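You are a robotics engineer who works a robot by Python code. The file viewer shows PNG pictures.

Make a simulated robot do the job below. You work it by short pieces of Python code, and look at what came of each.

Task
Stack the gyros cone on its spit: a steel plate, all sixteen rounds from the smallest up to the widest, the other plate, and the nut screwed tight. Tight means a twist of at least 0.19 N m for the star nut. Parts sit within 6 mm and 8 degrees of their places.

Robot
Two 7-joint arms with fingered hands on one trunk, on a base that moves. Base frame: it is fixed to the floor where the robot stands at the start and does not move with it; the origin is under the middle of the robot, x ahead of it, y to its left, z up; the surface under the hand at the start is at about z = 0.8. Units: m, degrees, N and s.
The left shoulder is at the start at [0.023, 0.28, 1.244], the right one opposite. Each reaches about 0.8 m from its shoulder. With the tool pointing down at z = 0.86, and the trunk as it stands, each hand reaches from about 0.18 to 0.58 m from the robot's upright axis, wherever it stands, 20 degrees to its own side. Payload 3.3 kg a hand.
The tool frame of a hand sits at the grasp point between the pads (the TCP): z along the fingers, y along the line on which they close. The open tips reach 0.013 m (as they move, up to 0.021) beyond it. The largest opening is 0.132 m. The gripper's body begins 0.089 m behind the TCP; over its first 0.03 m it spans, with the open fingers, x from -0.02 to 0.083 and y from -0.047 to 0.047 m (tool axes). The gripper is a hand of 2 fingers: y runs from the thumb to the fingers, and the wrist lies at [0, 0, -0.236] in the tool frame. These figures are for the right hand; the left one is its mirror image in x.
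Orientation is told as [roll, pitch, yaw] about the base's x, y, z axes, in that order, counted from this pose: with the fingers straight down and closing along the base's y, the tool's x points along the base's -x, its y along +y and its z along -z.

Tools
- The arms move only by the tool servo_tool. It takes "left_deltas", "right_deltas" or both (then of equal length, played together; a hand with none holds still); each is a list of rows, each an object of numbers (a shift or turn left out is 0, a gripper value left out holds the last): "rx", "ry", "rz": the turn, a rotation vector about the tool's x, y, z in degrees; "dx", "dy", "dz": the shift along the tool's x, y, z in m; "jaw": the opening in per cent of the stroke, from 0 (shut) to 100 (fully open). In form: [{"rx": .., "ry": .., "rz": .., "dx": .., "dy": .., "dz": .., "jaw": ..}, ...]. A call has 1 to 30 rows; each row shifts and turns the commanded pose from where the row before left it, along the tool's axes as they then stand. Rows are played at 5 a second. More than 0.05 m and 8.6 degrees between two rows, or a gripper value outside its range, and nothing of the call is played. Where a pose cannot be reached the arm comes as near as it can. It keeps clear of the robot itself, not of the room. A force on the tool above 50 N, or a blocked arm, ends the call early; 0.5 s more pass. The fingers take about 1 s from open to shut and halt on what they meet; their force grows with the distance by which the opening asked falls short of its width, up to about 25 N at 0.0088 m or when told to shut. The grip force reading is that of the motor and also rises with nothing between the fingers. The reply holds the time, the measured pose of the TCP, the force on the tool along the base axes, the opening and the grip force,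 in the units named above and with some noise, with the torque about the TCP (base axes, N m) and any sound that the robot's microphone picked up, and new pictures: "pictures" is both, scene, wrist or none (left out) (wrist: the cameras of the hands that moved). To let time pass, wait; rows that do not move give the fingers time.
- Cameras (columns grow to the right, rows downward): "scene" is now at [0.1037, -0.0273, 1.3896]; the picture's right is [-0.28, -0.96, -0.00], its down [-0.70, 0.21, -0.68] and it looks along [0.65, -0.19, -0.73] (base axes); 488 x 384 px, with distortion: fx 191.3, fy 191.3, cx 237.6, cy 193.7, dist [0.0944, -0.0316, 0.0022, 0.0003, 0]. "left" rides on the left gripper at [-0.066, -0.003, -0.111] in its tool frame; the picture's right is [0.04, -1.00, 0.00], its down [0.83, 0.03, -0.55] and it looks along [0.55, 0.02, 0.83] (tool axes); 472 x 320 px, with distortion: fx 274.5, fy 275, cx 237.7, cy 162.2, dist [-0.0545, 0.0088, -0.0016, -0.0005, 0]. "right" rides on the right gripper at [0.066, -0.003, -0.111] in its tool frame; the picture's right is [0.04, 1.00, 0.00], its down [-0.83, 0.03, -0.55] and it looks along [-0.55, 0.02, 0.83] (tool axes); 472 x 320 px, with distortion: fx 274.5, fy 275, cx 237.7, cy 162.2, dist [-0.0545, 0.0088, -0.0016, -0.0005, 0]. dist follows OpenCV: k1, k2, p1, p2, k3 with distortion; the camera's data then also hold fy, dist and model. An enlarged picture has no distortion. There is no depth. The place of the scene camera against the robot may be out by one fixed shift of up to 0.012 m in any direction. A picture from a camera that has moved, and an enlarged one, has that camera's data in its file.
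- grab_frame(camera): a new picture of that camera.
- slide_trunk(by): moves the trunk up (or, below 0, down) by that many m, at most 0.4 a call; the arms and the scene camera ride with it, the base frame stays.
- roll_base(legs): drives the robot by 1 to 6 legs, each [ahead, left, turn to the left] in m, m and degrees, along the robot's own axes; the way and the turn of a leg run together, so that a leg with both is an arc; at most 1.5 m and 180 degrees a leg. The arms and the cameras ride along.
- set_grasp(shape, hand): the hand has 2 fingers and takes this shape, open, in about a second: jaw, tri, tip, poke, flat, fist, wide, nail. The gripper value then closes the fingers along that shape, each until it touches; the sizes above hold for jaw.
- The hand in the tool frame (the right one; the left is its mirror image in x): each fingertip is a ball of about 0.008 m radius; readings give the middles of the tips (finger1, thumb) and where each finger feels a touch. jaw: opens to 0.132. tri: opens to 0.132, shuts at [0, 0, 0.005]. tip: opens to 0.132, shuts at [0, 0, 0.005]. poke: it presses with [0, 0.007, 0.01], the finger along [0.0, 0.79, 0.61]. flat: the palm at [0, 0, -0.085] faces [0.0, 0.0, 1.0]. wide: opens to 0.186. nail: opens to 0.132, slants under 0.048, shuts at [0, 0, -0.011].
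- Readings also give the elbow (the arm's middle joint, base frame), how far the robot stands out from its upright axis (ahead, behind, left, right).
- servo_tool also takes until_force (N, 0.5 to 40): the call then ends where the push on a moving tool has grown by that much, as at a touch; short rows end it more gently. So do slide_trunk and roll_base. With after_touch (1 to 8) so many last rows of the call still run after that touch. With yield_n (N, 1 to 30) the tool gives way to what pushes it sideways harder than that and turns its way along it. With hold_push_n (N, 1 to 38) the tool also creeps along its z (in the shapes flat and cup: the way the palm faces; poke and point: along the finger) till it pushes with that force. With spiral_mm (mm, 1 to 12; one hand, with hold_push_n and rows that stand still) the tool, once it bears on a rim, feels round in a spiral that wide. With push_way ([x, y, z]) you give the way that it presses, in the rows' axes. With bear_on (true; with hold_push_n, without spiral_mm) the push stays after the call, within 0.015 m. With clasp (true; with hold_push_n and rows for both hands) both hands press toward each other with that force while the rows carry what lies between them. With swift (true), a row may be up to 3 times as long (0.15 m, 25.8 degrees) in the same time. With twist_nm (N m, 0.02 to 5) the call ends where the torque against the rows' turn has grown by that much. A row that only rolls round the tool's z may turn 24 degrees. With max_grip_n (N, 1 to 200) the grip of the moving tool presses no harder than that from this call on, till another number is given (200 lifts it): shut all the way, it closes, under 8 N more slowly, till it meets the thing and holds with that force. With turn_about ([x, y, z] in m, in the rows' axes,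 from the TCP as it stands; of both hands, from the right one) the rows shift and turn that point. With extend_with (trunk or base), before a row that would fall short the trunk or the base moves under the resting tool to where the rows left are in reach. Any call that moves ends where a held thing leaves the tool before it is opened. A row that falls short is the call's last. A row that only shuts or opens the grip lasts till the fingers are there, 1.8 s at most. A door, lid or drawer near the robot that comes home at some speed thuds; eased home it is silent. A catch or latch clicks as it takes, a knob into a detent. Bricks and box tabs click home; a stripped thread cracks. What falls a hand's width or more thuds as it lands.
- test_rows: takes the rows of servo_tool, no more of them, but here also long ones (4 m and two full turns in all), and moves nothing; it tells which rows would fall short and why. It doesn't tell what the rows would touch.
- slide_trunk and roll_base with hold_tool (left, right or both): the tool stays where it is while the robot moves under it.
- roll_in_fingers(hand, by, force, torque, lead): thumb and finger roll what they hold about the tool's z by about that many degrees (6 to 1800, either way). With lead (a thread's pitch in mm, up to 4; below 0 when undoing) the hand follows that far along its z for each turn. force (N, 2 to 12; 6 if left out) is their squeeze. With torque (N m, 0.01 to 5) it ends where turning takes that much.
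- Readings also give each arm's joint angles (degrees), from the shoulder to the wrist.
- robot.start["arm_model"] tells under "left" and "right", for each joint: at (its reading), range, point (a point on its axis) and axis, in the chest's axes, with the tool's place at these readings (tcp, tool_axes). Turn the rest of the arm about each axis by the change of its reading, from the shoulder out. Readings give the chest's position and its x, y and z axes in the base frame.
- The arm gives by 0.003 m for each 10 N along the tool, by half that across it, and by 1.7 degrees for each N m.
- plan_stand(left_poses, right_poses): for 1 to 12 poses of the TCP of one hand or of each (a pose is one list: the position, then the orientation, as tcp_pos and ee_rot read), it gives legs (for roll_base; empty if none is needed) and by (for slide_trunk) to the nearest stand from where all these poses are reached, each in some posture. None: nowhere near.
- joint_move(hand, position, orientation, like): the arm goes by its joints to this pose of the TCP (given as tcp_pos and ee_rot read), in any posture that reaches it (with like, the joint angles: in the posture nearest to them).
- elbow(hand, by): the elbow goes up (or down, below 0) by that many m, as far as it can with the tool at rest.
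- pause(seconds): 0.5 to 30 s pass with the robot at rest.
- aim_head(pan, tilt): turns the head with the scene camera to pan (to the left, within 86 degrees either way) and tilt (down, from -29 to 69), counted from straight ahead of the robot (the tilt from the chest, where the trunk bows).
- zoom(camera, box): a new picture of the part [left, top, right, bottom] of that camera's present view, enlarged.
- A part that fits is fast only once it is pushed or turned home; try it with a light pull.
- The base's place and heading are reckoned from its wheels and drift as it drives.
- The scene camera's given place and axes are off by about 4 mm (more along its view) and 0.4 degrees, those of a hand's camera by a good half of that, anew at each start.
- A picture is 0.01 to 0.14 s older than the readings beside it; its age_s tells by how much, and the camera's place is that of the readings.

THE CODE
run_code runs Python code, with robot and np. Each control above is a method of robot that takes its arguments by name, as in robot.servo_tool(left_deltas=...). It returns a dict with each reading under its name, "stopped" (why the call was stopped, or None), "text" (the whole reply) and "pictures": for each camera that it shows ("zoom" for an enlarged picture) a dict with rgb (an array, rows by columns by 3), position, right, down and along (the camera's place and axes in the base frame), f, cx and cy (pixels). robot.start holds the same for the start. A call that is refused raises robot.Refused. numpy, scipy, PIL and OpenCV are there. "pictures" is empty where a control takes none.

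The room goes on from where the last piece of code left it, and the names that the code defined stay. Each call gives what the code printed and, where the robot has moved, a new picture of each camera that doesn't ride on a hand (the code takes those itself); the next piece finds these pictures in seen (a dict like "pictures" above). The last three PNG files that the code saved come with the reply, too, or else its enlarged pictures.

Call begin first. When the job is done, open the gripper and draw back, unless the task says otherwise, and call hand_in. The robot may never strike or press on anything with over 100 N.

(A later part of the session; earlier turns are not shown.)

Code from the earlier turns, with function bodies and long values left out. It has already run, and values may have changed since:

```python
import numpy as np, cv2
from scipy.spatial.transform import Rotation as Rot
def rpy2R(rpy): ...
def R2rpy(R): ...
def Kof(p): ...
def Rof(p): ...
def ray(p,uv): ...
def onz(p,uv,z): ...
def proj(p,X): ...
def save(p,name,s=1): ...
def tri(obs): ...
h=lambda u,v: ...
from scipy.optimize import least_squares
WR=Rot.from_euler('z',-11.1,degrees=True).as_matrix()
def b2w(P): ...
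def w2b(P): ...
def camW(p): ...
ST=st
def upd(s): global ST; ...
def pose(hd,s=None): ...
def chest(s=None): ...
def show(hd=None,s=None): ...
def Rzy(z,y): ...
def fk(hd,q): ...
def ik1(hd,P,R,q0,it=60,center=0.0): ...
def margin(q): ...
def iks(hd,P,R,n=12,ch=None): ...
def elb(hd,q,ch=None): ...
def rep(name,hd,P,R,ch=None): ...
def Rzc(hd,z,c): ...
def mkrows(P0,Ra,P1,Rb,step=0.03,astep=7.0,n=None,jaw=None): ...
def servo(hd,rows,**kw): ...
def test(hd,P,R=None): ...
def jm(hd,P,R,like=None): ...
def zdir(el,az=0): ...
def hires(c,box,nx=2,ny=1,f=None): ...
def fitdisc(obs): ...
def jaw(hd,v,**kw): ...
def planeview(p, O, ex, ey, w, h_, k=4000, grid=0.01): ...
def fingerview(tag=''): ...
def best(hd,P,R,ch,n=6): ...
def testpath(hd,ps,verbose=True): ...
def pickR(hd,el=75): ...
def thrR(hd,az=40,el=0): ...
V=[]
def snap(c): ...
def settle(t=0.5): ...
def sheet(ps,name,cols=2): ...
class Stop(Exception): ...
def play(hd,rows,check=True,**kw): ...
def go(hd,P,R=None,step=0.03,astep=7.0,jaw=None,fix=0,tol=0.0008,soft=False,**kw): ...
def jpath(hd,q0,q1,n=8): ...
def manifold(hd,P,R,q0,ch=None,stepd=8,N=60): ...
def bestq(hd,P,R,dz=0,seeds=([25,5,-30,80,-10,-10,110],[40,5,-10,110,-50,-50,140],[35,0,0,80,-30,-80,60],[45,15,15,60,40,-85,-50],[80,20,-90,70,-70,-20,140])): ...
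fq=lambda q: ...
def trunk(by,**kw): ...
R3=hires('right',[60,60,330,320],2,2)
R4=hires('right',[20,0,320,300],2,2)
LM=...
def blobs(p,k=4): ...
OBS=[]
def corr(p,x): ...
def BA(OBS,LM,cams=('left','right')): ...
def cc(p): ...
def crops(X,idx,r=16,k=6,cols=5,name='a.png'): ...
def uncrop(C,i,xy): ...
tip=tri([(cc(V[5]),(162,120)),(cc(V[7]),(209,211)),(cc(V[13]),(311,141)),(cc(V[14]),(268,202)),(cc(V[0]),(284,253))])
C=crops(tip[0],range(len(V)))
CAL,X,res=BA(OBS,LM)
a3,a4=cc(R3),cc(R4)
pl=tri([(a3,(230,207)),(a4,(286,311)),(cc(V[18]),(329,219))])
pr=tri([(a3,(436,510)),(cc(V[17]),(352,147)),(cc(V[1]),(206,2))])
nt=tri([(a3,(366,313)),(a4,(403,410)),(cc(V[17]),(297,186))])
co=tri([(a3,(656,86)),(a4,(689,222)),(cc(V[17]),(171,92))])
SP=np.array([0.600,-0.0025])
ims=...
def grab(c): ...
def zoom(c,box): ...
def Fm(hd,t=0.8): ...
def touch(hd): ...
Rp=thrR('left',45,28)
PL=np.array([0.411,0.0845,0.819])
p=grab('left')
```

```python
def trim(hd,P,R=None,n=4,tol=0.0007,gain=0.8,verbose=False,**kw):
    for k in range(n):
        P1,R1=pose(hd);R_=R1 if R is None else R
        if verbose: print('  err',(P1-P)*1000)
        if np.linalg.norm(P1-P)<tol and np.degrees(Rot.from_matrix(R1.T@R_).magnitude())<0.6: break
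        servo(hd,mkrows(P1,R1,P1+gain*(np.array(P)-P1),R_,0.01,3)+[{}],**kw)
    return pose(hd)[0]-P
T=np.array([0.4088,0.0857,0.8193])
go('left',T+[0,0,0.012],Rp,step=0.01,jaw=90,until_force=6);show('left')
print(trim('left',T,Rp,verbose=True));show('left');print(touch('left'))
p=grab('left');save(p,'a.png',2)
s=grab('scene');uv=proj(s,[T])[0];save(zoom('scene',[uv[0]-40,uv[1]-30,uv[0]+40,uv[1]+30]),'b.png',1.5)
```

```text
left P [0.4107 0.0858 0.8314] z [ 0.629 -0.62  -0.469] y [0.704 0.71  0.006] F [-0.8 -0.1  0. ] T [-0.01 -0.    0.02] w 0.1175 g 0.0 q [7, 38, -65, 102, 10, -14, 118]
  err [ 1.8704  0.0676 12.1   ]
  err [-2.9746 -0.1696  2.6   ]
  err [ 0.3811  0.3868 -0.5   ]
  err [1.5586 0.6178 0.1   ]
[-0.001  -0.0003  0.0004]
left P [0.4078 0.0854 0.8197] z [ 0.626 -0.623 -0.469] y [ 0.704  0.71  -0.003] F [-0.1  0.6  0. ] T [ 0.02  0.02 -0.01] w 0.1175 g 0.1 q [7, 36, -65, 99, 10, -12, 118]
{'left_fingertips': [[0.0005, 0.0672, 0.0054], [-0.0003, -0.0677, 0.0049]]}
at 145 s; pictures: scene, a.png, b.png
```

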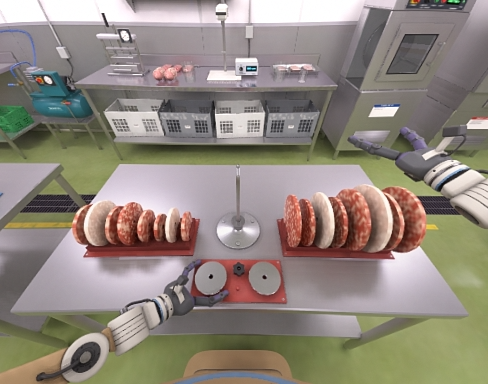

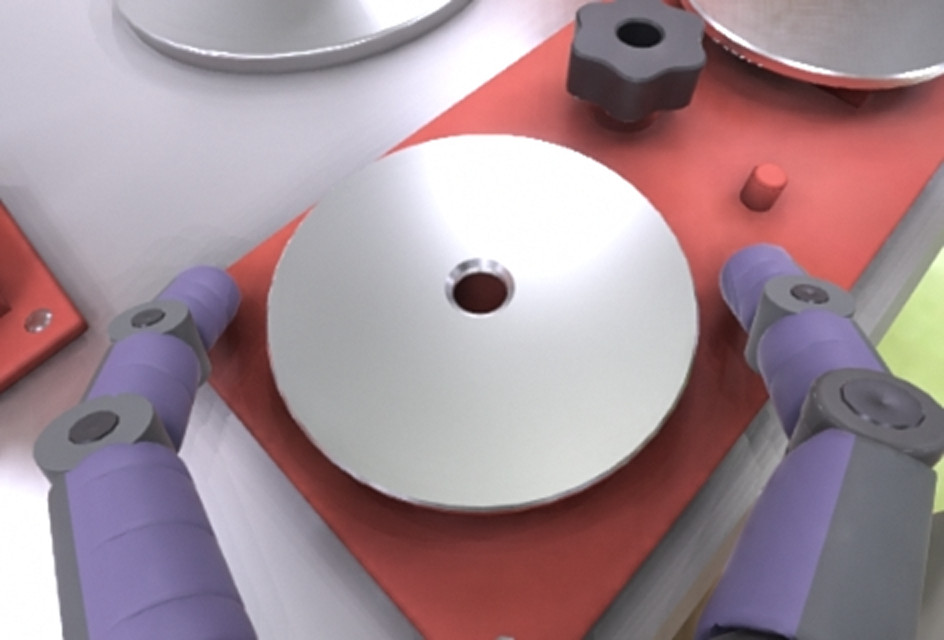

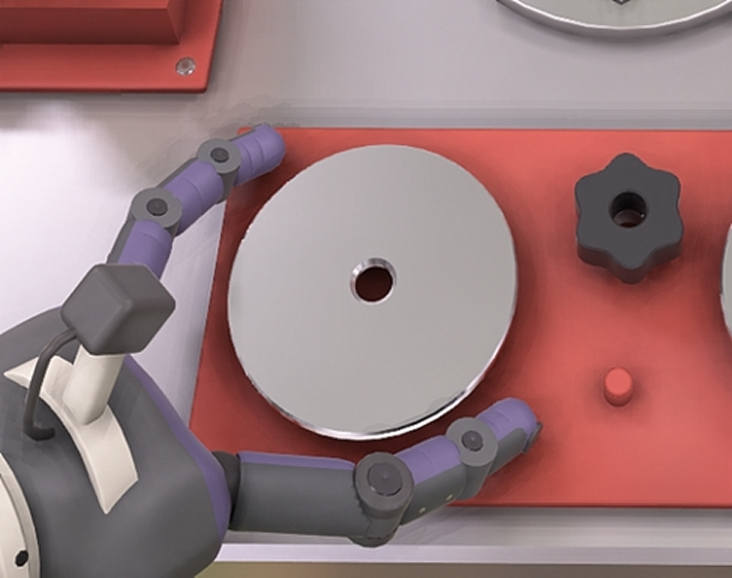

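```python
F0=Fm('left',1.0)
s_=jaw('left',60,max_grip_n=15);show('left');print(touch('left'));print(s_['text'][:700])
P,R=pose('left');go('left',P+[0,0,0.015],step=0.005);F1=Fm('left',1.0);show('left');print(F1-F0,touch('left'))
p=grab('left');save(p,'a.png',2)
s=grab('scene');uv=proj(s,[T])[0];save(zoom('scene',[uv[0]-40,uv[1]-30,uv[0]+40,uv[1]+30]),'b.png',1.5)
```

```text
left P [0.4079 0.0851 0.8193] z [ 0.627 -0.622 -0.469] y [ 0.703  0.712 -0.004] F [-0.2  0.3 -0.3] T [-0.05  0.09  0.02] w 0.091 g 15.3 q [7, 36, -65, 99, 10, -12, 118]
{'left_fingertips': [[-0.0004, 0.052, 0.0045], [0.0002, -0.0568, 0.0057]], 'left_touch': [[-0.0014, 0.0471, 0.0039], [-0.0007, -0.0514, 0.0004]]}
time: 147.4
left_tcp_pos: [0.4327, -0.123, 0.8193]
left_ee_rot: [-0.5, -62.0, -55.3]
left_ft_force: [-0.1, 0.3, -0.3]
left_mean force: [0.27, -0.16, -0.27]
left_ft_torque: [-0.03, 0.1, 0.02]
left_gripper_width: 0.091
left_grip_force: 15.3
left_shape: jaw
left_fingertips: [[-0.0004, 0.052, 0.0045], [0.0002, -0.0568, 0.0057]]
left_touch: [[-0.0014, 0.0471, 0.0039], [-0.0007, -0.0514, 0.0004]]
left_joint angles: [6.8, 36.4, -64.9, 99.1, 10.0, -12.4, 117.6]
left_elbow: [0.217, 0.2763, 1.0473]
right_tcp_pos: [0.5568, -0.6041, 1.1881]
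right_ee_rot: [-129.2, 89.8, 54.9]
right_ft_force: [-0.4, 1.1, 0.5]
right_mean force: [-0.01, -0.07, -0.21]
right_ft_torque: [-0.05, -0.01, 0.02]
right_gripper_width
left P [0.4092 0.0875 0.8363] z [ 0.626 -0.623 -0.469] y [ 0.704  0.71  -0.003] F [-0.3  0.4 -3. ] T [ 0.03 -0.   -0.03] w 0.0905 g 14.6 q [7, 38, -64, 103, 10, -15, 118]
[-0.0047  0.3354 -3.09  ] {'left_fingertips': [[-0.0004, 0.052, 0.0045], [0.0002, -0.0568, 0.0057]], 'left_touch': [[0.0006, 0.0466, 0.0033], [0.0001, -0.0513, 0.0015]]}
at 150 s; pictures: scene, a.png, b.png
```

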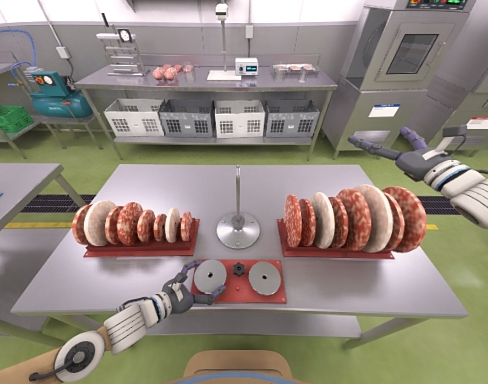

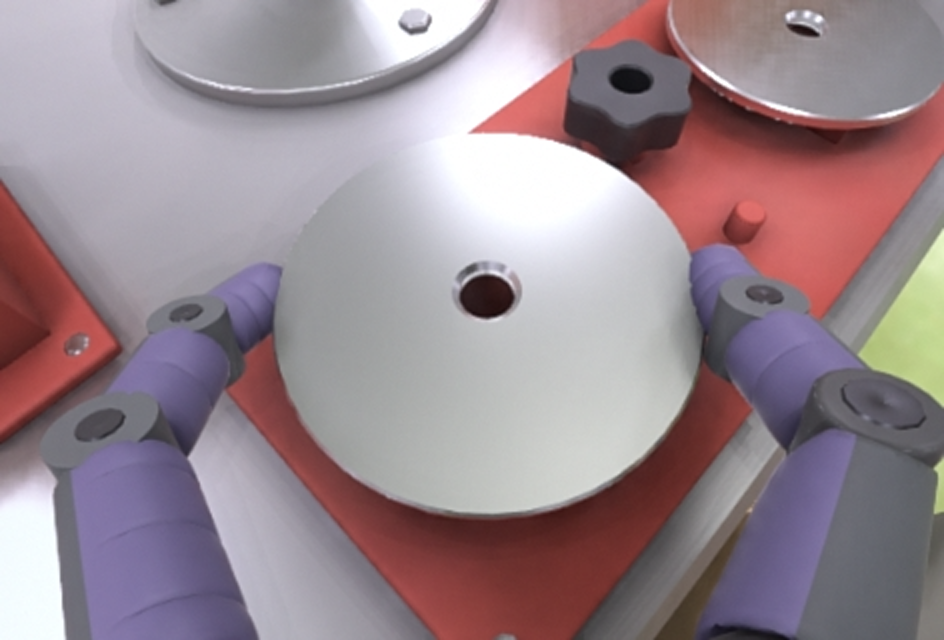

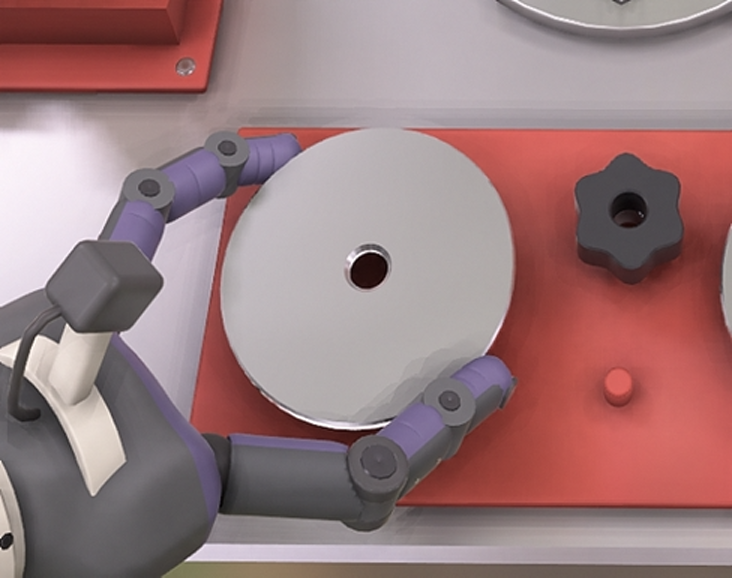

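```python
def dirh(hd,az): return zdir(0,-az if hd=='left' else az)
Pn=np.r_[SP,0]-0.085*dirh('left',45)
testpath('left',[([0.42,0.085,0.9],Rp),(Pn+[0,0,1.0],Rp),(Pn+[0,0,1.14],Rp),(np.r_[SP,1.14],Rp),(np.r_[SP,0.862],Rp)])
OBSP=(np.r_[SP,1.10]-0.15*dirh('right',45),thrR('right',45,-15))
testpath('right',[([0.55,-0.2,1.17],thrR('right',35,-10)),OBSP])
```

```text
left hand would fall short: row 3 (row 3: joint 5, 7 at its end (1 is at the shoulder); short by 0.018 m and 0.0 degrees; another posture of the arm reaches the last pose; with extend_with the robot looks for a place from which the rows are in reach)
every row is in reach
at 150 s; pictures: scene
```

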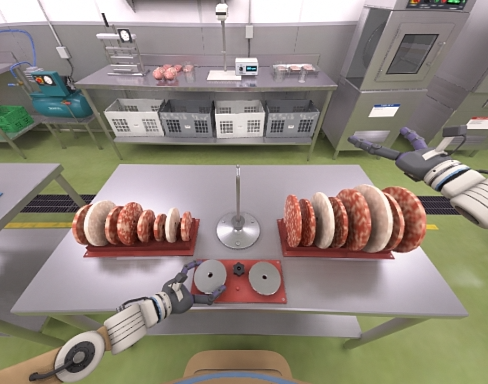

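```python
go('left',[0.42,0.085,0.9],Rp,step=0.015);Rp=thrR('left',40,28);Pn=np.r_[SP,0]-0.085*dirh('left',40)
go('left',Pn+[0,0,1.0],Rp,step=0.02);show('left')
P,R=pose('left')
for q in manifold('left',P,R,ST['left_joint angles'],stepd=15): print(q.round().astype(int),elb('left',q)[3].round(3),int(margin(q)))
trunk(0.1);show();print(touch('left'))
testpath('left',[(Pn+[0,0,1.14],Rp),(np.r_[SP,1.14],Rp),(np.r_[SP,0.96],Rp),(np.r_[SP,0.862],Rp)])
```

```text
left P [0.4236 0.0813 0.9065] z [ 0.619 -0.629 -0.469] y [ 0.711  0.703 -0.003] F [ 0.2 -0.3 -0.2] T [-0.05 -0.06  0.  ] w 0.0774 g 0.2 q [12, 42, -62, 117, 3, -27, 124]
STOPPED stopped in row 2 (left hand): the held thing left the tool; the commanded pose is now the measured one
Traceback (most recent call last):
  File "code37", line 3, in <module>
    go('left',Pn+[0,0,1.0],Rp,step=0.02);show('left')
    ~~^^^^^^^^^^^^^^^^^^^^^^^^^^^^^^^^^^
  File "code20", line 16, in go
    show(hd);raise Stop(s['stopped'])
             ^^^^^^^^^^^^^^^^^^^^^^^^
Stop: stopped in row 2 (left hand): the held thing left the tool; the commanded pose is now the measured one
at 153 s; pictures: scene
```

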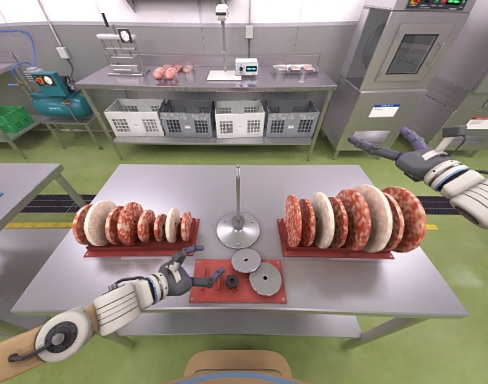

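```python
print(ST['text'])
settle(1.0)
save(grab('left'),'a.png',2);save(hires('scene',[183,235,295,310],2,1),'b.png')
```

```text
time: 152.5
left_tcp_pos: [0.4473, -0.1298, 0.9065]
left_ee_rot: [-0.4, -62.0, -56.1]
left_ft_force: [0.1, -0.3, -0.2]
left_ft_torque: [-0.06, -0.05, 0.0]
left_gripper_width: 0.0774
left_grip_force: 0.2
left_shape: jaw
left_fingertips: [[0.0007, 0.047, 0.0057], [0.0008, -0.0478, 0.0045]]
left_joint angles: [12.3, 42.0, -62.1, 116.6, 3.2, -27.3, 124.1]
left_elbow: [0.2425, 0.2941, 1.07]
right_tcp_pos: [0.5551, -0.6031, 1.1894]
right_ee_rot: [-141.9, 89.8, 42.0]
right_ft_force: [-0.4, -0.1, 0.2]
right_ft_torque: [0.01, 0.01, 0.0]
right_gripper_width: 0.132
right_grip_force: 0.0
right_shape: jaw
right_fingertips: [[0.0002, 0.0744, 0.0051], [0.0008, -0.0753, 0.0058]]
right_joint angles: [14.4, 30.5, 16.6, 111.4, -39.5, -20.7, 136.6]
right_elbow: [0.0955, -0.5856, 1.0611]
left joints allow a turn about the tool's z of: [310.0, -50.0]
trunk travel left (down, up): [-0.575, 0.185]
robot x, y, heading: [0.0713, -0.1379, -11.0]
stands out: [0.595, 0.282, 0.527, 0.52]
chest position: [0.0786, -0.1385, 1.293]
chest axes: [[0.9814, -0.192, -0.0091], [0.192, 0.9814, 0.0002], [0.0089, -0.0019, 1.0]]
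head pan, tilt: [0.0, 45.0]
stopped in row 2 (left hand): the held thing left the tool; the commanded pose is now the measured one
at 154 s; pictures: scene, a.png, b.png
```

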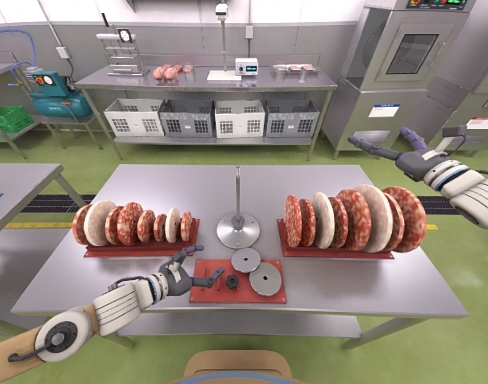

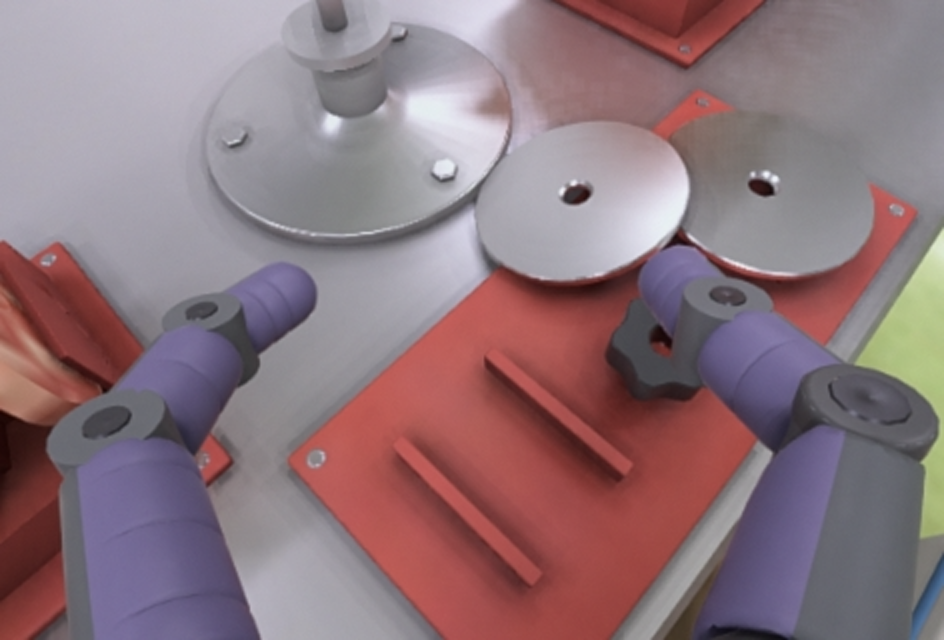

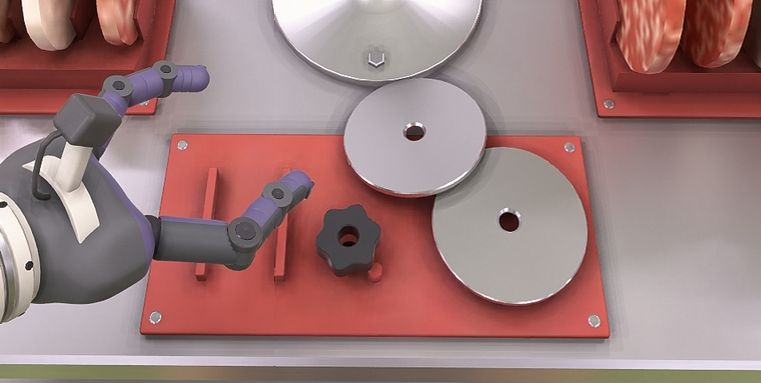

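```python
jaw('left',100);go('left',[0.43,0.06,0.92],thrR('left',55,20));settle()
A1=hires('left',[120,40,400,300],2,2);save(A1,'a.png')
go('left',[0.42,0.16,0.97],thrR('left',45,20));
go('right',[0.55,-0.2,1.17],thrR('right',35,0));go('right',[0.50,-0.1,1.08],thrR('right',45,10));go('right',[0.455,-0.05,0.93],thrR('right',50,28));settle()
A2=hires('right',[90,40,370,300],2,2);save(A2,'b.png');show()
A3=hires('scene',[200,235,290,305],1,1);save(A3,'c.png',2)
```

```text
left P [0.4189 0.162  0.97  ] z [ 0.664 -0.667 -0.337] y [ 0.708  0.706 -0.002] F [0.  0.4 0. ] T [ 0.04  0.01 -0.02] w 0.132 g 0.1 q [6, 62, -57, 126, 9, -13, 130]
right P [ 0.4567 -0.0494  0.9305] z [ 0.564  0.68  -0.469] y [ 0.769 -0.639 -0.002] F [0.  0.5 0. ] T [-0.03  0.04 -0.04] w 0.132 g 0.0 q [-1, 14, -17, 112, -43, -33, 114]
at 163 s; pictures: scene, a.png, b.png, c.png
```

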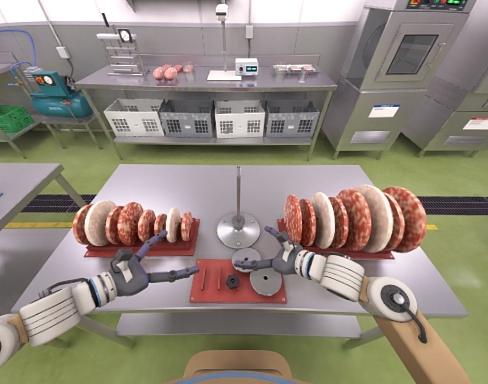

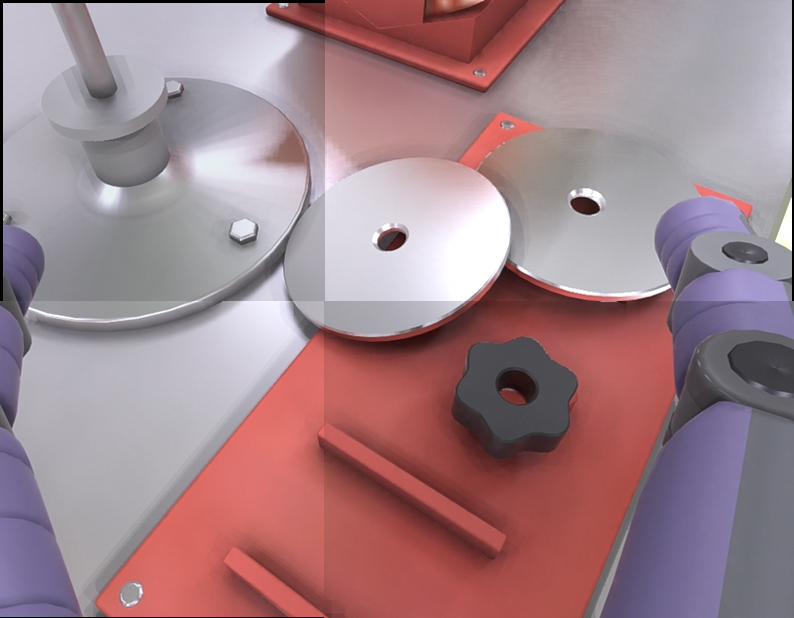

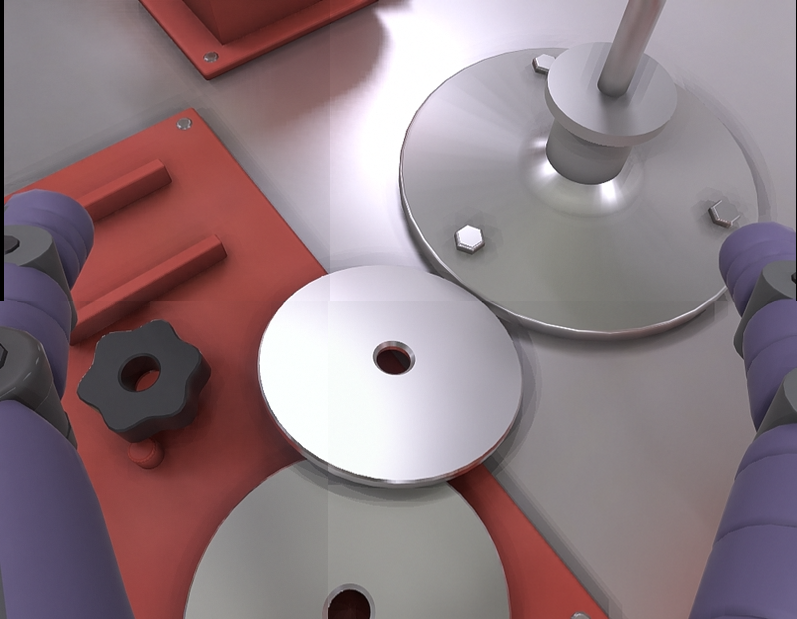

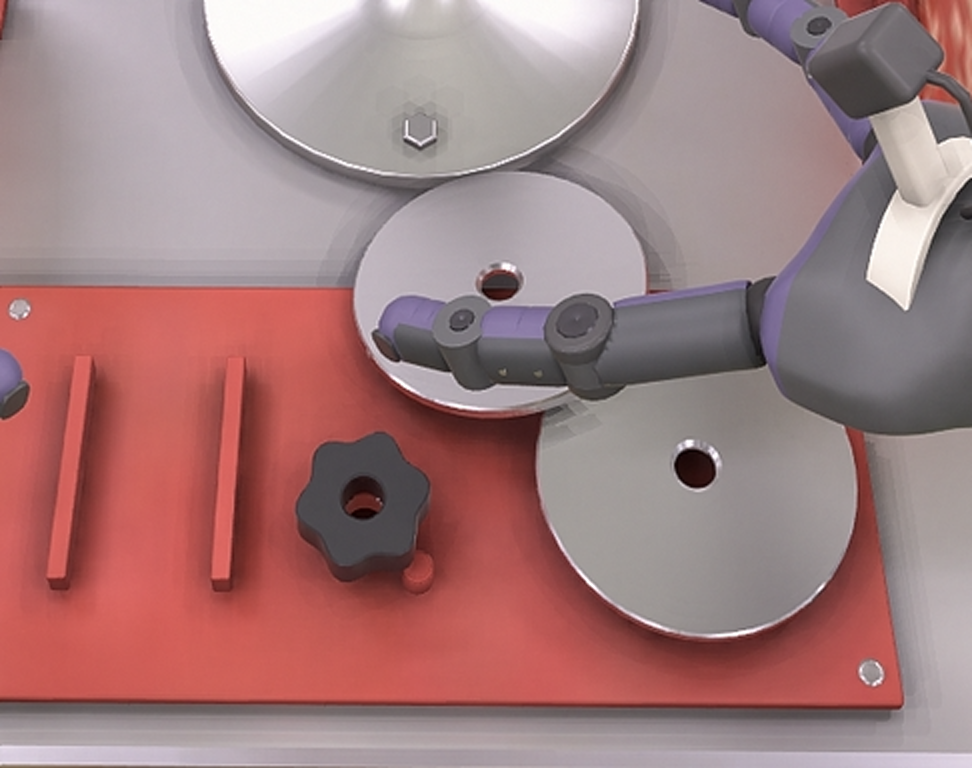

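```python
def circ(x,n=180):
    nrm=np.array([x[3],x[4],1.]);nrm/=np.linalg.norm(nrm);e1=np.cross([0,1,0],nrm);e1/=np.linalg.norm(e1);e2=np.cross(nrm,e1)
    t=np.linspace(0,2*np.pi,n,endpoint=False);return x[:3]+x[5]*(np.cos(t)[:,None]*e1+np.sin(t)[:,None]*e2),nrm
def fitcirc(rim,cen,x0,Rfix=None):
    def f(x):
        nrm=np.array([x[3],x[4],1.]);nrm/=np.linalg.norm(nrm);r=[]
        for p,uvs,rad in [(p,u,x[5]) for p,u in rim]:
            v=ray(p,uvs);o=p['position'];Q=o+v*(((x[:3]-o)@nrm)/(v@nrm))[:,None];r+=list(np.linalg.norm(Q-x[:3],axis=1)-rad)
        for p,uv in cen: r+=list(2*np.cross(x[:3]-p['position'],ray(p,uv)[0]))
        if Rfix: r.append(10*(x[5]-Rfix))
        return np.array(r)
    so=least_squares(f,np.array(x0,float));return so.x,np.abs(so.fun).max()
x,e=fitcirc([(A1,[(286,250),(320,190),(420,157),(490,186),(510,235),(480,288),(400,328),(335,329),(295,295)]),(A2,[(259,365),(290,300),(375,265),(460,290),(520,360),(495,435),(400,479),(310,452)])],[(A1,(390,237)),(A2,(394,357))],[0.485,-0.027,0.82,0,0,0.05])
print(x,e,np.degrees(np.arctan(np.hypot(x[3],x[4]))));PF=x
print('other plate',tri([(A1,(587,202)),(A2,(349,605))]),'nut',tri([(A1,(517,383)),(A2,(139,372))]),'peg',onz(A2,[(143,453)],0.812))
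print('rails',tri([(A1,(324,428)),(A2,(213,238))]),tri([(A1,(130,593)),(A2,(183,123))]))
def overlay(p,Xs,s=1):
    im=p['rgb'].copy()
    if s!=1: im=cv2.resize(im,None,fx=s,fy=s,interpolation=cv2.INTER_CUBIC)
    for u,v in proj(p,Xs): cv2.circle(im,(int(round((u+.5)*s-.5)),int(round((v+.5)*s-.5))),1,(0,255,0),-1)
    return im
save(overlay(A1,circ(x,60)[0]),'a.png');save(overlay(A2,circ(x,60)[0]),'b.png')
```

```text
[ 0.4694 -0.0288  0.8178  0.2212  0.1398  0.0482] 0.0025180839988995646 14.662468030125257
other plate (array([ 0.4072, -0.0867,  0.8225]), array([0.0006, 0.0006])) nut (array([0.394 , 0.0152, 0.8327]), array([0.0005, 0.0005])) peg [[ 0.3786 -0.0018  0.812 ]]
rails (array([0.4429, 0.0583, 0.8182]), array([0.0005, 0.0005])) (array([0.466 , 0.133 , 0.8065]), array([0.0004, 0.0004]))
at 163 s; pictures: a.png, b.png
```

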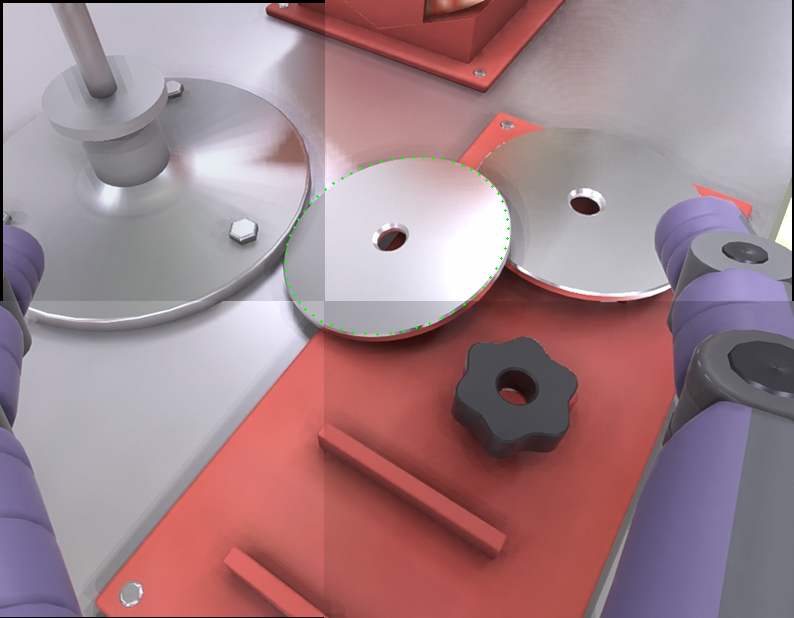

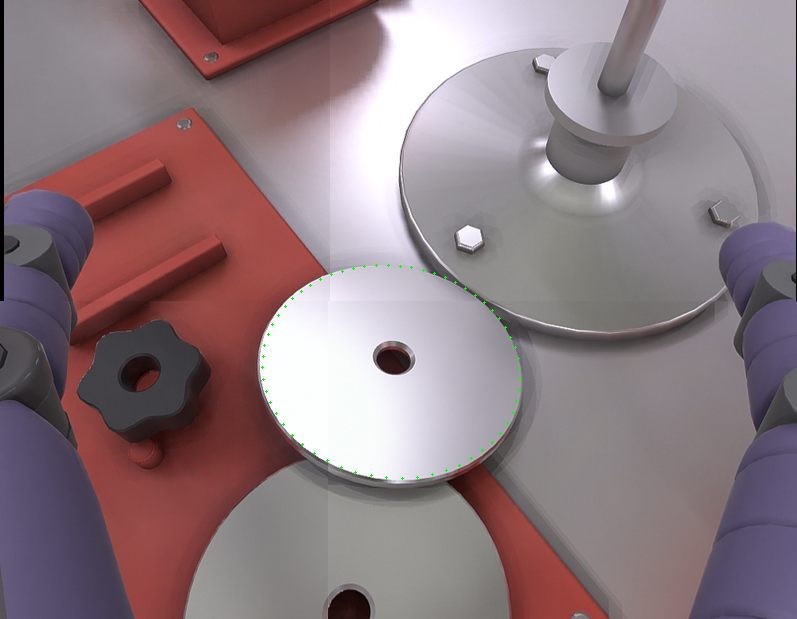

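```python
go('left',[0.5,0.25,1.08],thrR('left',30,10))
nrm=circ(PF)[1];Cm=PF[:3]-0.0025*nrm
Rg=thrR('right',32,72);T=np.r_[Cm[:2],0.8145]-0.005*Rg[:,2]
testpath('right',[(T+[0,0,0.08],Rg),(T,Rg),(T+[0,0,0.03],Rg),([0.41,0.085,0.85],thrR('right',32,58))])
go('right',T+[0,0,0.08],Rg);go('right',T+[0,0,0.025],Rg,jaw=87);trim('right',T+[0,0,0.025],Rg);show('right')
p=grab('right');save(overlay(p,circ(PF,60)[0],2),'a.png')
```

```text
right hand would fall short: row 1, 2, 3 (row 1: the arm would meet the robot's body; short by 0.015 m and 17.0 degrees; another posture of the arm reaches the last pose; with extend_with the robot looks for a place from which the rows are in reach)
Traceback (most recent call last):
  File "code41", line 6, in <module>
    go('right',T+[0,0,0.08],Rg);go('right',T+[0,0,0.025],Rg,jaw=87);trim('right',T+[0,0,0.025],Rg);show('right')
    ~~^^^^^^^^^^^^^^^^^^^^^^^^^
  File "code20", line 13, in go
    s=play(hd,rows[i:i+30],check=(len(rows)>2),**kw)
  File "code20", line 7, in play
    if 'every row is in reach' not in t: raise Stop(t)
                                         ^^^^^^^^^^^^^
Stop: right hand would fall short: row 5, 6, 7 (row 5: the arm would meet the robot's body; short by 0.003 m and 4.0 degrees; another posture of the arm reaches the last pose; with extend_with the robot looks for a place from which the rows are in reach)
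right fingertips at the last pose, as now bent (base frame): [[0.496, -0.316, 0.893], [0.444, -0.177, 0.893]]
at 165 s; pictures: scene
```

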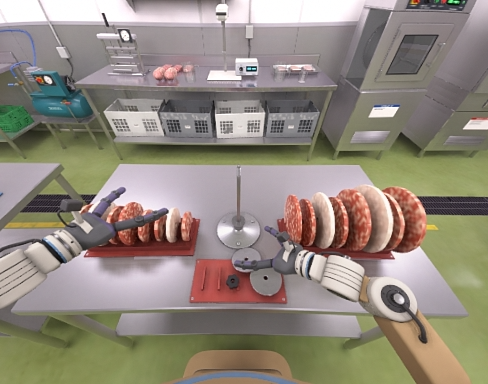

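```python
for hd in('right','left'):
  for el in(60,70,85):
    for cs in(1,-1):
        R=Rzc(hd,zdir(el,32),[0,0,cs]);o=iks(hd,T,R,n=10)
        print(hd,el,cs,[fq(q) for q in o[:3]])
```

```text
right 60 1 ['27 [72, 8, -117, 88, -34, -38, -144]', '22 [11, 0, -36, 90, -10, -69, 105]']
right 60 -1 ['38 [45, 15, -77, 87, -42, -52, 0]', '33 [26, 11, -53, 88, -35, -62, -31]', '22 [11, 0, -36, 90, -10, -69, -75]']
right 70 1 ['26 [73, 3, -112, 79, -48, -26, -141]', '17 [17, -6, -31, 83, -21, -79, 111]', '14 [14, -9, -32, 84, 2, -80, 89]']
right 70 -1 ['21 [44, 6, -62, 75, -63, -55, 1]', '15 [15, -7, -31, 84, -8, -80, -82]']
right 85 1 ['12 [77, -11, -117, 54, -58, 0, -143]', '8 [27, -15, -25, 65, -21, -91, 108]', '6 [26, -17, -32, 66, 18, -91, 76]']
right 85 -1 ['14 [68, -9, -94, 47, -69, -18, 21]', '7 [26, -15, -28, 67, -4, -91, -86]']
left 60 1 []
left 60 -1 []
left 70 1 []
left 70 -1 []
left 85 1 []
left 85 -1 []
at 165 s; pictures: none, as the robot has not moved
```

```python
def dnR(hd,az,el): return Rzc(hd,zdir(el,-az if hd=='left' else az),[0,0,-1])
Rg=dnR('right',32,72);T=np.r_[Cm[:2],0.8145]-0.005*Rg[:,2]
path=[([0.46,-0.03,0.98],thrR('right',40,35)),([0.46,-0.03,0.98],Rzc('right',zdir(42,35),[-0.57,0.82,0])),([0.46,-0.03,0.96],dnR('right',32,50)),(T+[0,0,0.08],Rg)]
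t=testpath('right',path+[(T,Rg),(T+[0,0,0.04],dnR('right',32,57)),([0.53,-0.05,1.0],dnR('right',32,57)),([0.53,-0.05,1.14],dnR('right',32,57)),(np.r_[SP,1.14],dnR('right',32,57)),(np.r_[SP,0.86],dnR('right',32,57))])
```

```text
every row is in reach
at 165 s; pictures: scene
```

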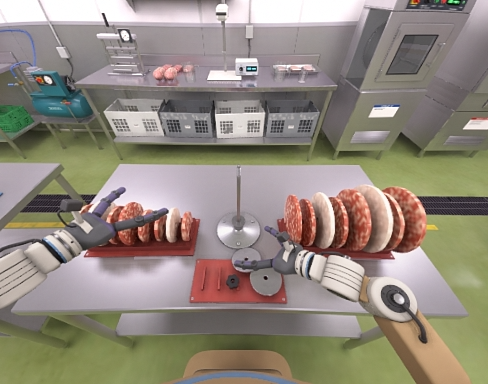

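```python
for P,R in path: go('right',P,R)
go('right',T+[0,0,0.025],Rg,jaw=87);print(trim('right',T+[0,0,0.025],Rg));show('right')
p=grab('right');save(overlay(p,circ(PF,60)[0],2),'a.png')
```

```text
[-0.0001 -0.0006 -0.0001]
right P [ 0.4674 -0.0306  0.8442] z [ 0.258  0.163 -0.952] y [-0.534  0.845 -0.   ] F [ 0.3 -0.5 -0.7] T [-0.   -0.03  0.01] w 0.1131 g 0.0 q [69, 5, -96, 80, -62, -30, 35]
at 175 s; pictures: scene, a.png
```

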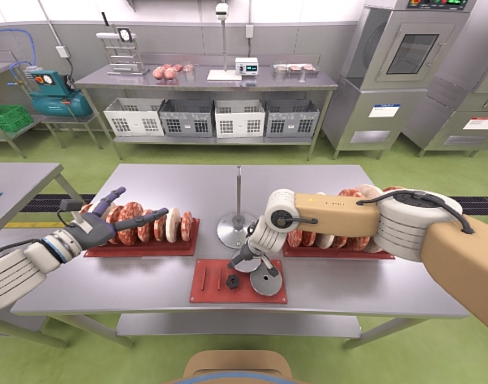

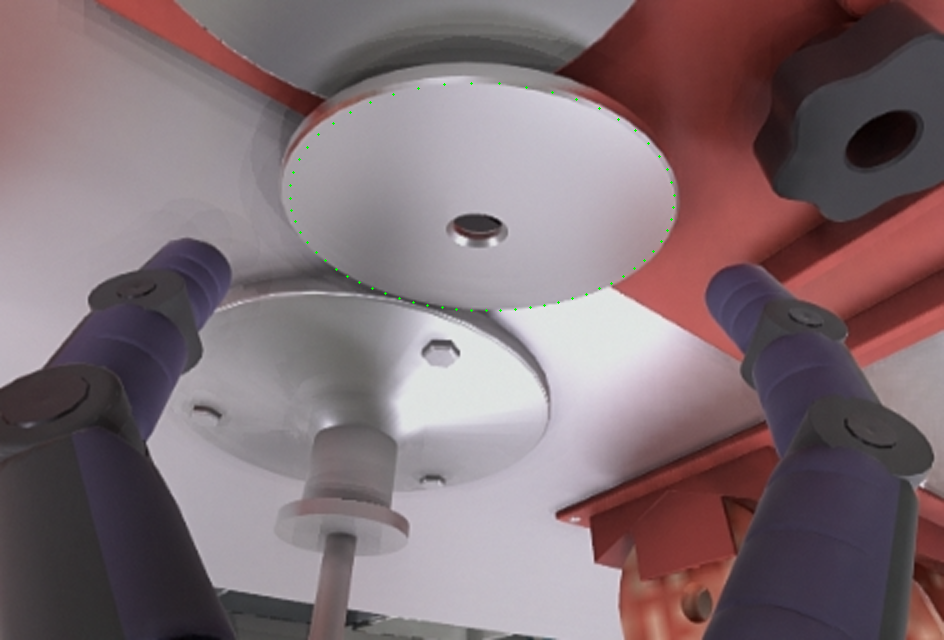

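```python
T=T-0.001*Rg[:,1]
go('right',T+[0,0,0.005],Rg,step=0.007,until_force=4,soft=True);trim('right',T+[0,0,0.005],Rg);show('right')
go('right',T-[0,0,0.006],Rg,step=0.002,until_force=3,soft=True);show('right');print(touch('right'),Fm('right'))
P,R=pose('right');print('ball z',(P+0.005*R[:,2])[2])
save(grab('right'),'a.png',2)
```

```text
right P [ 0.4684 -0.0313  0.8248] z [ 0.265  0.162 -0.951] y [-0.533  0.846 -0.005] F [-0.4 -0.2 -0.9] T [ 0.01 -0.01  0.01] w 0.1131 g 0.1 q [67, 5, -98, 77, -58, -31, 32]
right P [ 0.4672 -0.0302  0.8211] z [ 0.263  0.162 -0.951] y [-0.532  0.847 -0.003] F [1.  0.8 0.7] T [0.07 0.02 0.01] w 0.1129 g 0.1 q [66, 5, -98, 76, -58, -31, 31]
STOPPED stopped in row 4 (right hand): the force on the tool changed by as much as was asked; the commanded pose now lies on the row's line, as far along as the tool got
{'right_fingertips': [[0.0001, 0.0658, 0.0047], [-0.0003, -0.0664, 0.0052]], 'right_touch': [[0.0052, 0.0711, 0.0134], None]} [-0.0102 -0.1039  0.65  ]
ball z 0.8153420352274067
at 181 s; pictures: scene, a.png
```

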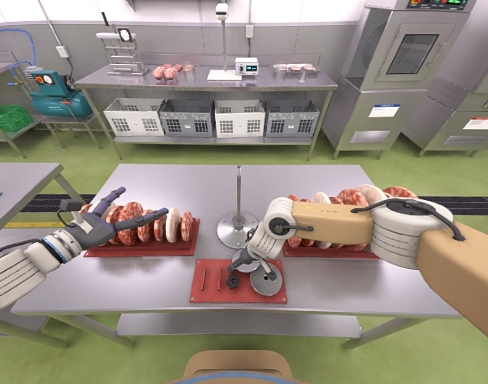

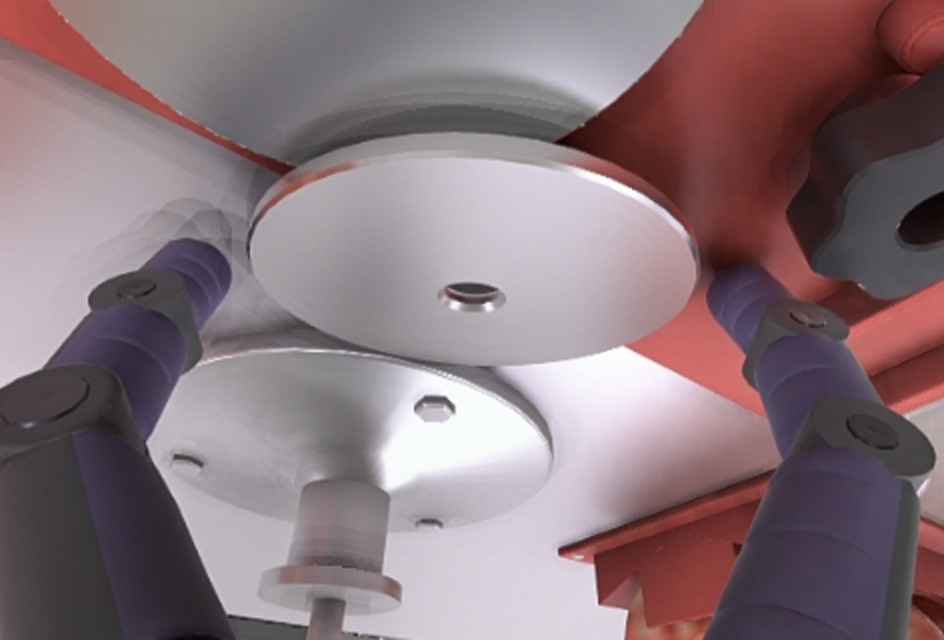

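```python
def tt(hd):
    t=ST.get(hd+'_touch');f=ST[hd+'_fingertips']
    print('  t',ST['time'],'w',ST[hd+'_gripper_width'],'g',ST[hd+'_grip_force'],'tips',(np.array(f)*1000).round(1).tolist(),'touch',None if t is None else [None if x is None else (np.array(x)*1000).round(1).tolist() for x in t])
ims=[]
for v,g in((76,3),(73,6),(70,9)):
    servo('right',[dict(jaw=v),{}],max_grip_n=g);tt('right');ims.append(grab('right'))
show('right');sheet(ims,'a.png')
```

```text
t 181.9 w 0.1004 g 0.1 tips [[-0.2, 57.6, 4.8], [-0.4, -58.4, 5.8]] touch [[4.5, 60.6, 12.4], None]
  t 183.0 w 0.0969 g 3.1 tips [[0.0, 56.4, 6.6], [0.0, -55.8, 4.7]] touch [[1.5, 54.1, 8.8], [1.5, -48.8, 3.7]]
  t 183.6 w 0.0954 g 8.7 tips [[0.1, 56.2, 5.6], [-0.4, -55.5, 5.1]] touch [[0.1, 52.4, 7.7], [1.2, -49.4, 4.2]]
right P [ 0.467  -0.0309  0.821 ] z [ 0.261  0.162 -0.952] y [-0.528  0.849  0.   ] F [0.  0.8 1.5] T [0.12 0.04 0.01] w 0.0954 g 8.7 q [66, 5, -98, 76, -58, -31, 31]
at 184 s; pictures: scene, a.png
```

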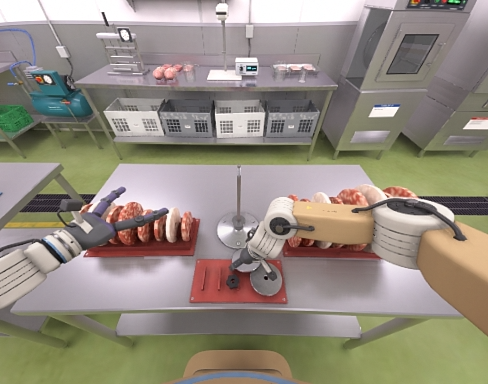

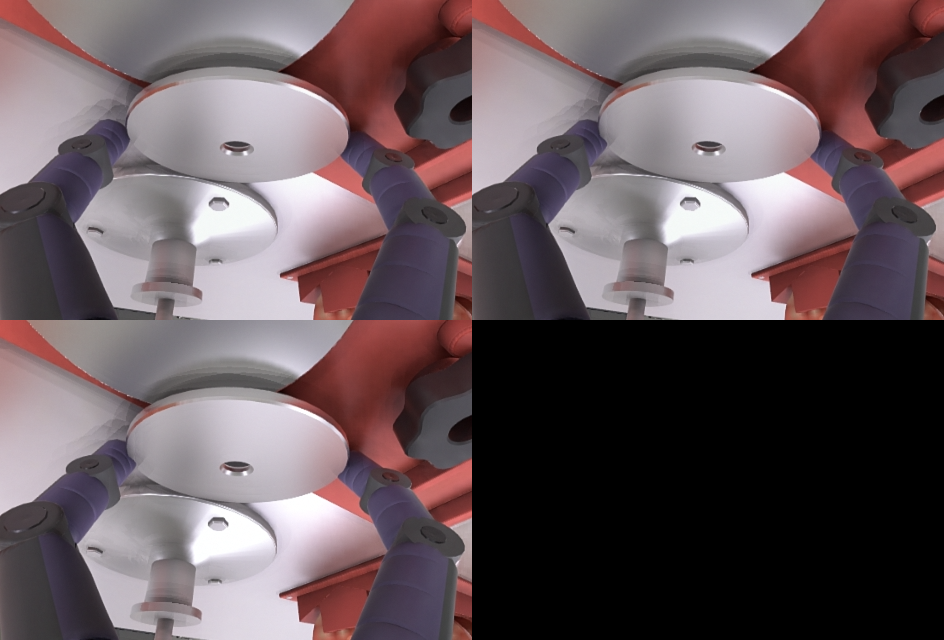

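```python
P,R=pose('right');go('right',P+[0,0,0.006],step=0.002);tt('right');show('right')
ims=[grab('right')]
for i in range(5):
    F=Fm('right',1.5);tt('right');ims.append(grab('right'))
print(F);sheet(ims,'a.png')
```

```text
t 184.9 w 0.0954 g 8.8 tips [[-0.3, 55.2, 6.3], [0.3, -56.7, 5.5]] touch [[-0.5, 50.0, 6.6], [0.2, -50.0, 4.5]]
right P [ 0.4676 -0.0304  0.8245] z [ 0.263  0.16  -0.952] y [-0.529  0.849 -0.003] F [-0.7  0.2 -2.3] T [-0.03  0.   -0.01] w 0.0954 g 8.8 q [67, 5, -98, 77, -59, -31, 32]
  t 186.4 w 0.0945 g 6.7 tips [[0.6, 56.1, 4.8], [-0.1, -55.3, 4.9]] touch [[-1.1, 49.5, 5.9], [0.7, -48.2, 4.0]]
  t 187.9 w 0.0956 g 7.4 tips [[0.6, 56.1, 4.8], [0.9, -55.4, 5.0]] touch [[-1.0, 48.9, 5.8], [1.2, -49.1, 4.1]]
  t 189.4 w 0.0943 g 5.5 tips [[-0.3, 55.2, 5.2], [0.9, -55.4, 5.0]] touch [[-1.2, 49.7, 6.8], [0.8, -50.5, 3.0]]
  t 190.9 w 0.0941 g 6.2 tips [[-0.3, 55.2, 5.2], [0.4, -54.6, 5.1]] touch [[-0.9, 50.0, 6.3], [0.8, -49.0, 2.9]]
  t 192.4 w 0.0952 g 7.8 tips [[0.0, 55.5, 6.1], [0.4, -54.6, 5.1]] touch [[-1.5, 49.9, 5.9], [1.4, -49.1, 4.4]]
[-0.0631 -0.0939 -2.84  ]
at 192 s; pictures: scene, a.png
```

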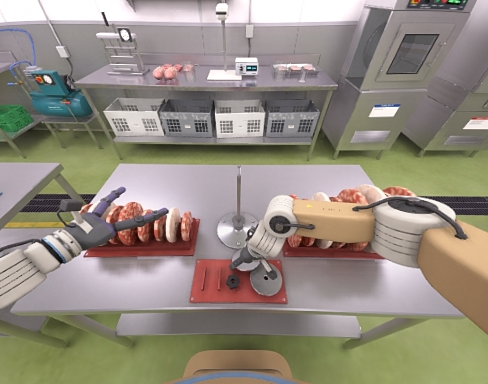

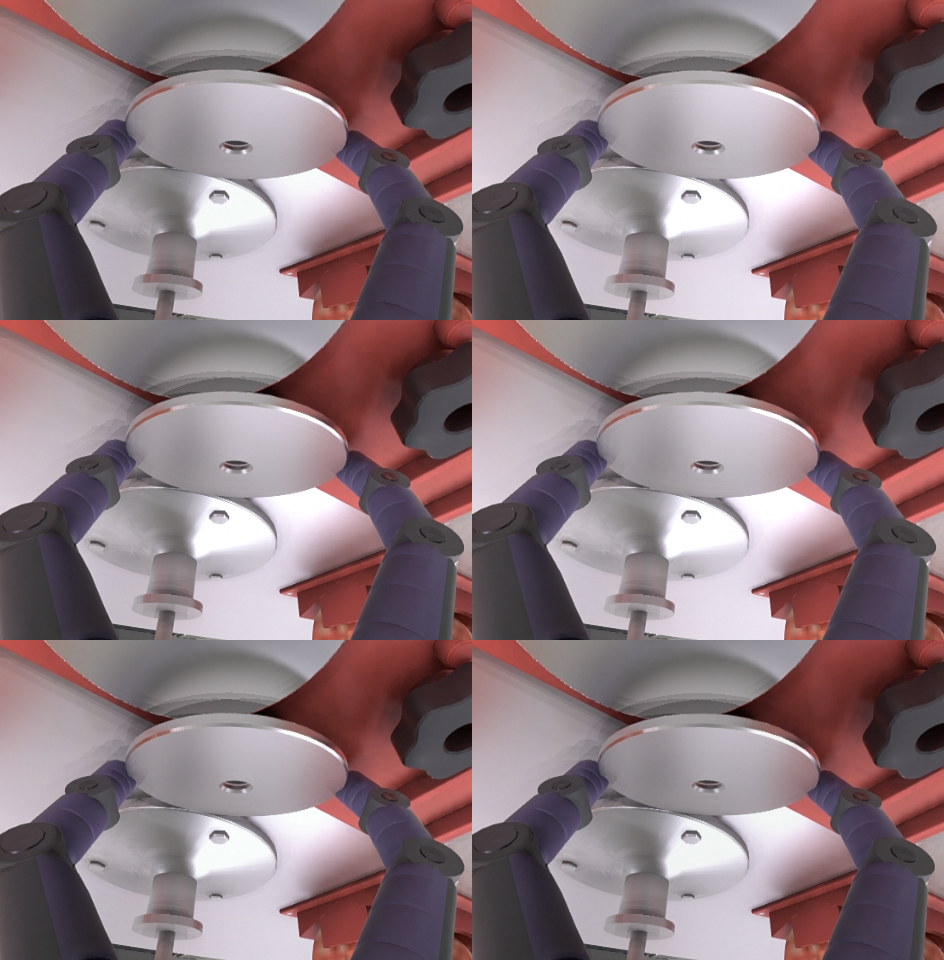

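```python
servo('right',[dict(jaw=70.5),{}],max_grip_n=200);tt('right')
P,R=pose('right');go('right',P+[0,0,0.008],step=0.003);tt('right')
Rg=dnR('right',32,55);B=P+0.005*R[:,2]+[0,0,0.008]
go('right',B-0.005*Rg[:,2],Rg,astep=3);tt('right');show('right')
def plateview(hd,dz=0.0025,Rr=0.0495):
    p=grab(hd);P,R=pose(hd);B=P+0.005*R[:,2]
    return overlay(p,np.r_[circ(np.r_[B+[0,0,dz],0,0,Rr],48)[0],[B+[0,0,dz]]],1)
ims=[plateview('right')]
for d in(0.02,-0.02):
    P,R=pose('right');go('right',P+[d*0.5,-d*0.85,0],step=0.01);tt('right');ims.append(plateview('right'))
settle(3);tt('right');ims.append(plateview('right'))
sheet([cv2.resize(i[50:220,90:390],None,fx=2,fy=2,interpolation=cv2.INTER_CUBIC) for i in ims],'a.png')
```

```text
t 193.3 w 0.0955 g 5.6 tips [[0.0, 55.5, 6.1], [0.7, -56.2, 4.9]] touch [[-0.4, 50.5, 7.0], [0.9, -48.9, 4.5]]
  t 194.4 w 0.0949 g 7.1 tips [[-0.1, 55.1, 5.4], [0.7, -56.2, 4.9]] touch [[-1.0, 50.0, 6.2], [1.2, -49.3, 3.7]]
  t 196.1 w 0.0956 g 6.3 tips [[-0.6, 56.0, 4.7], [0.7, -56.2, 4.9]] touch [[-0.3, 49.4, 6.0], [1.1, -49.7, 5.2]]
right P [ 0.4649 -0.0297  0.8307] z [ 0.488  0.302 -0.819] y [-0.528  0.849 -0.001] F [ 0.3  0.2 -2.8] T [ 0.   -0.02 -0.01] w 0.0956 g 6.3 q [63, 16, -106, 95, -31, -49, 22]
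  t 197.0 w 0.092 g 5.8 tips [[-0.1, 50.9, 5.8], [-0.1, -51.8, 6.3]] touch [[0.7, 43.6, 7.2], [4.6, -51.3, 10.6]]
right P [ 0.4638 -0.0306  0.8324] z [ 0.491  0.302 -0.817] y [-0.527  0.85  -0.003] F [-0.3  0.4  0.9] T [-0.04 -0.06 -0.01] w 0.0921 g 0.0 q [63, 16, -106, 95, -31, -49, 21]
STOPPED stopped in row 2 (right hand): the held thing left the tool; the commanded pose is now the measured one
Traceback (most recent call last):
  File "code48", line 11, in <module>
    P,R=pose('right');go('right',P+[d*0.5,-d*0.85,0],step=0.01);tt('right');ims.append(plateview('right'))
                      ~~^^^^^^^^^^^^^^^^^^^^^^^^^^^^^^^^^^^^^^^
  File "code20", line 16, in go
    show(hd);raise Stop(s['stopped'])
             ^^^^^^^^^^^^^^^^^^^^^^^^
Stop: stopped in row 2 (right hand): the held thing left the tool; the commanded pose is now the measured one
at 198 s; pictures: scene
```

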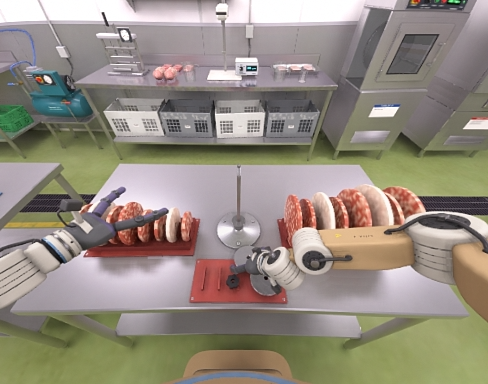

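```python
ims.append(plateview('right'))
sheet([cv2.resize(i[20:240,60:420],None,fx=2,fy=2,interpolation=cv2.INTER_CUBIC) for i in ims],'a.png',cols=1)
tt('right')
```

```text
t 198.2 w 0.0921 g 0.0 tips [[-0.1, 53.7, 4.3], [-0.1, -56.3, 5.4]] touch [None, [5.6, -54.9, 9.5]]
at 198 s; pictures: a.png
```

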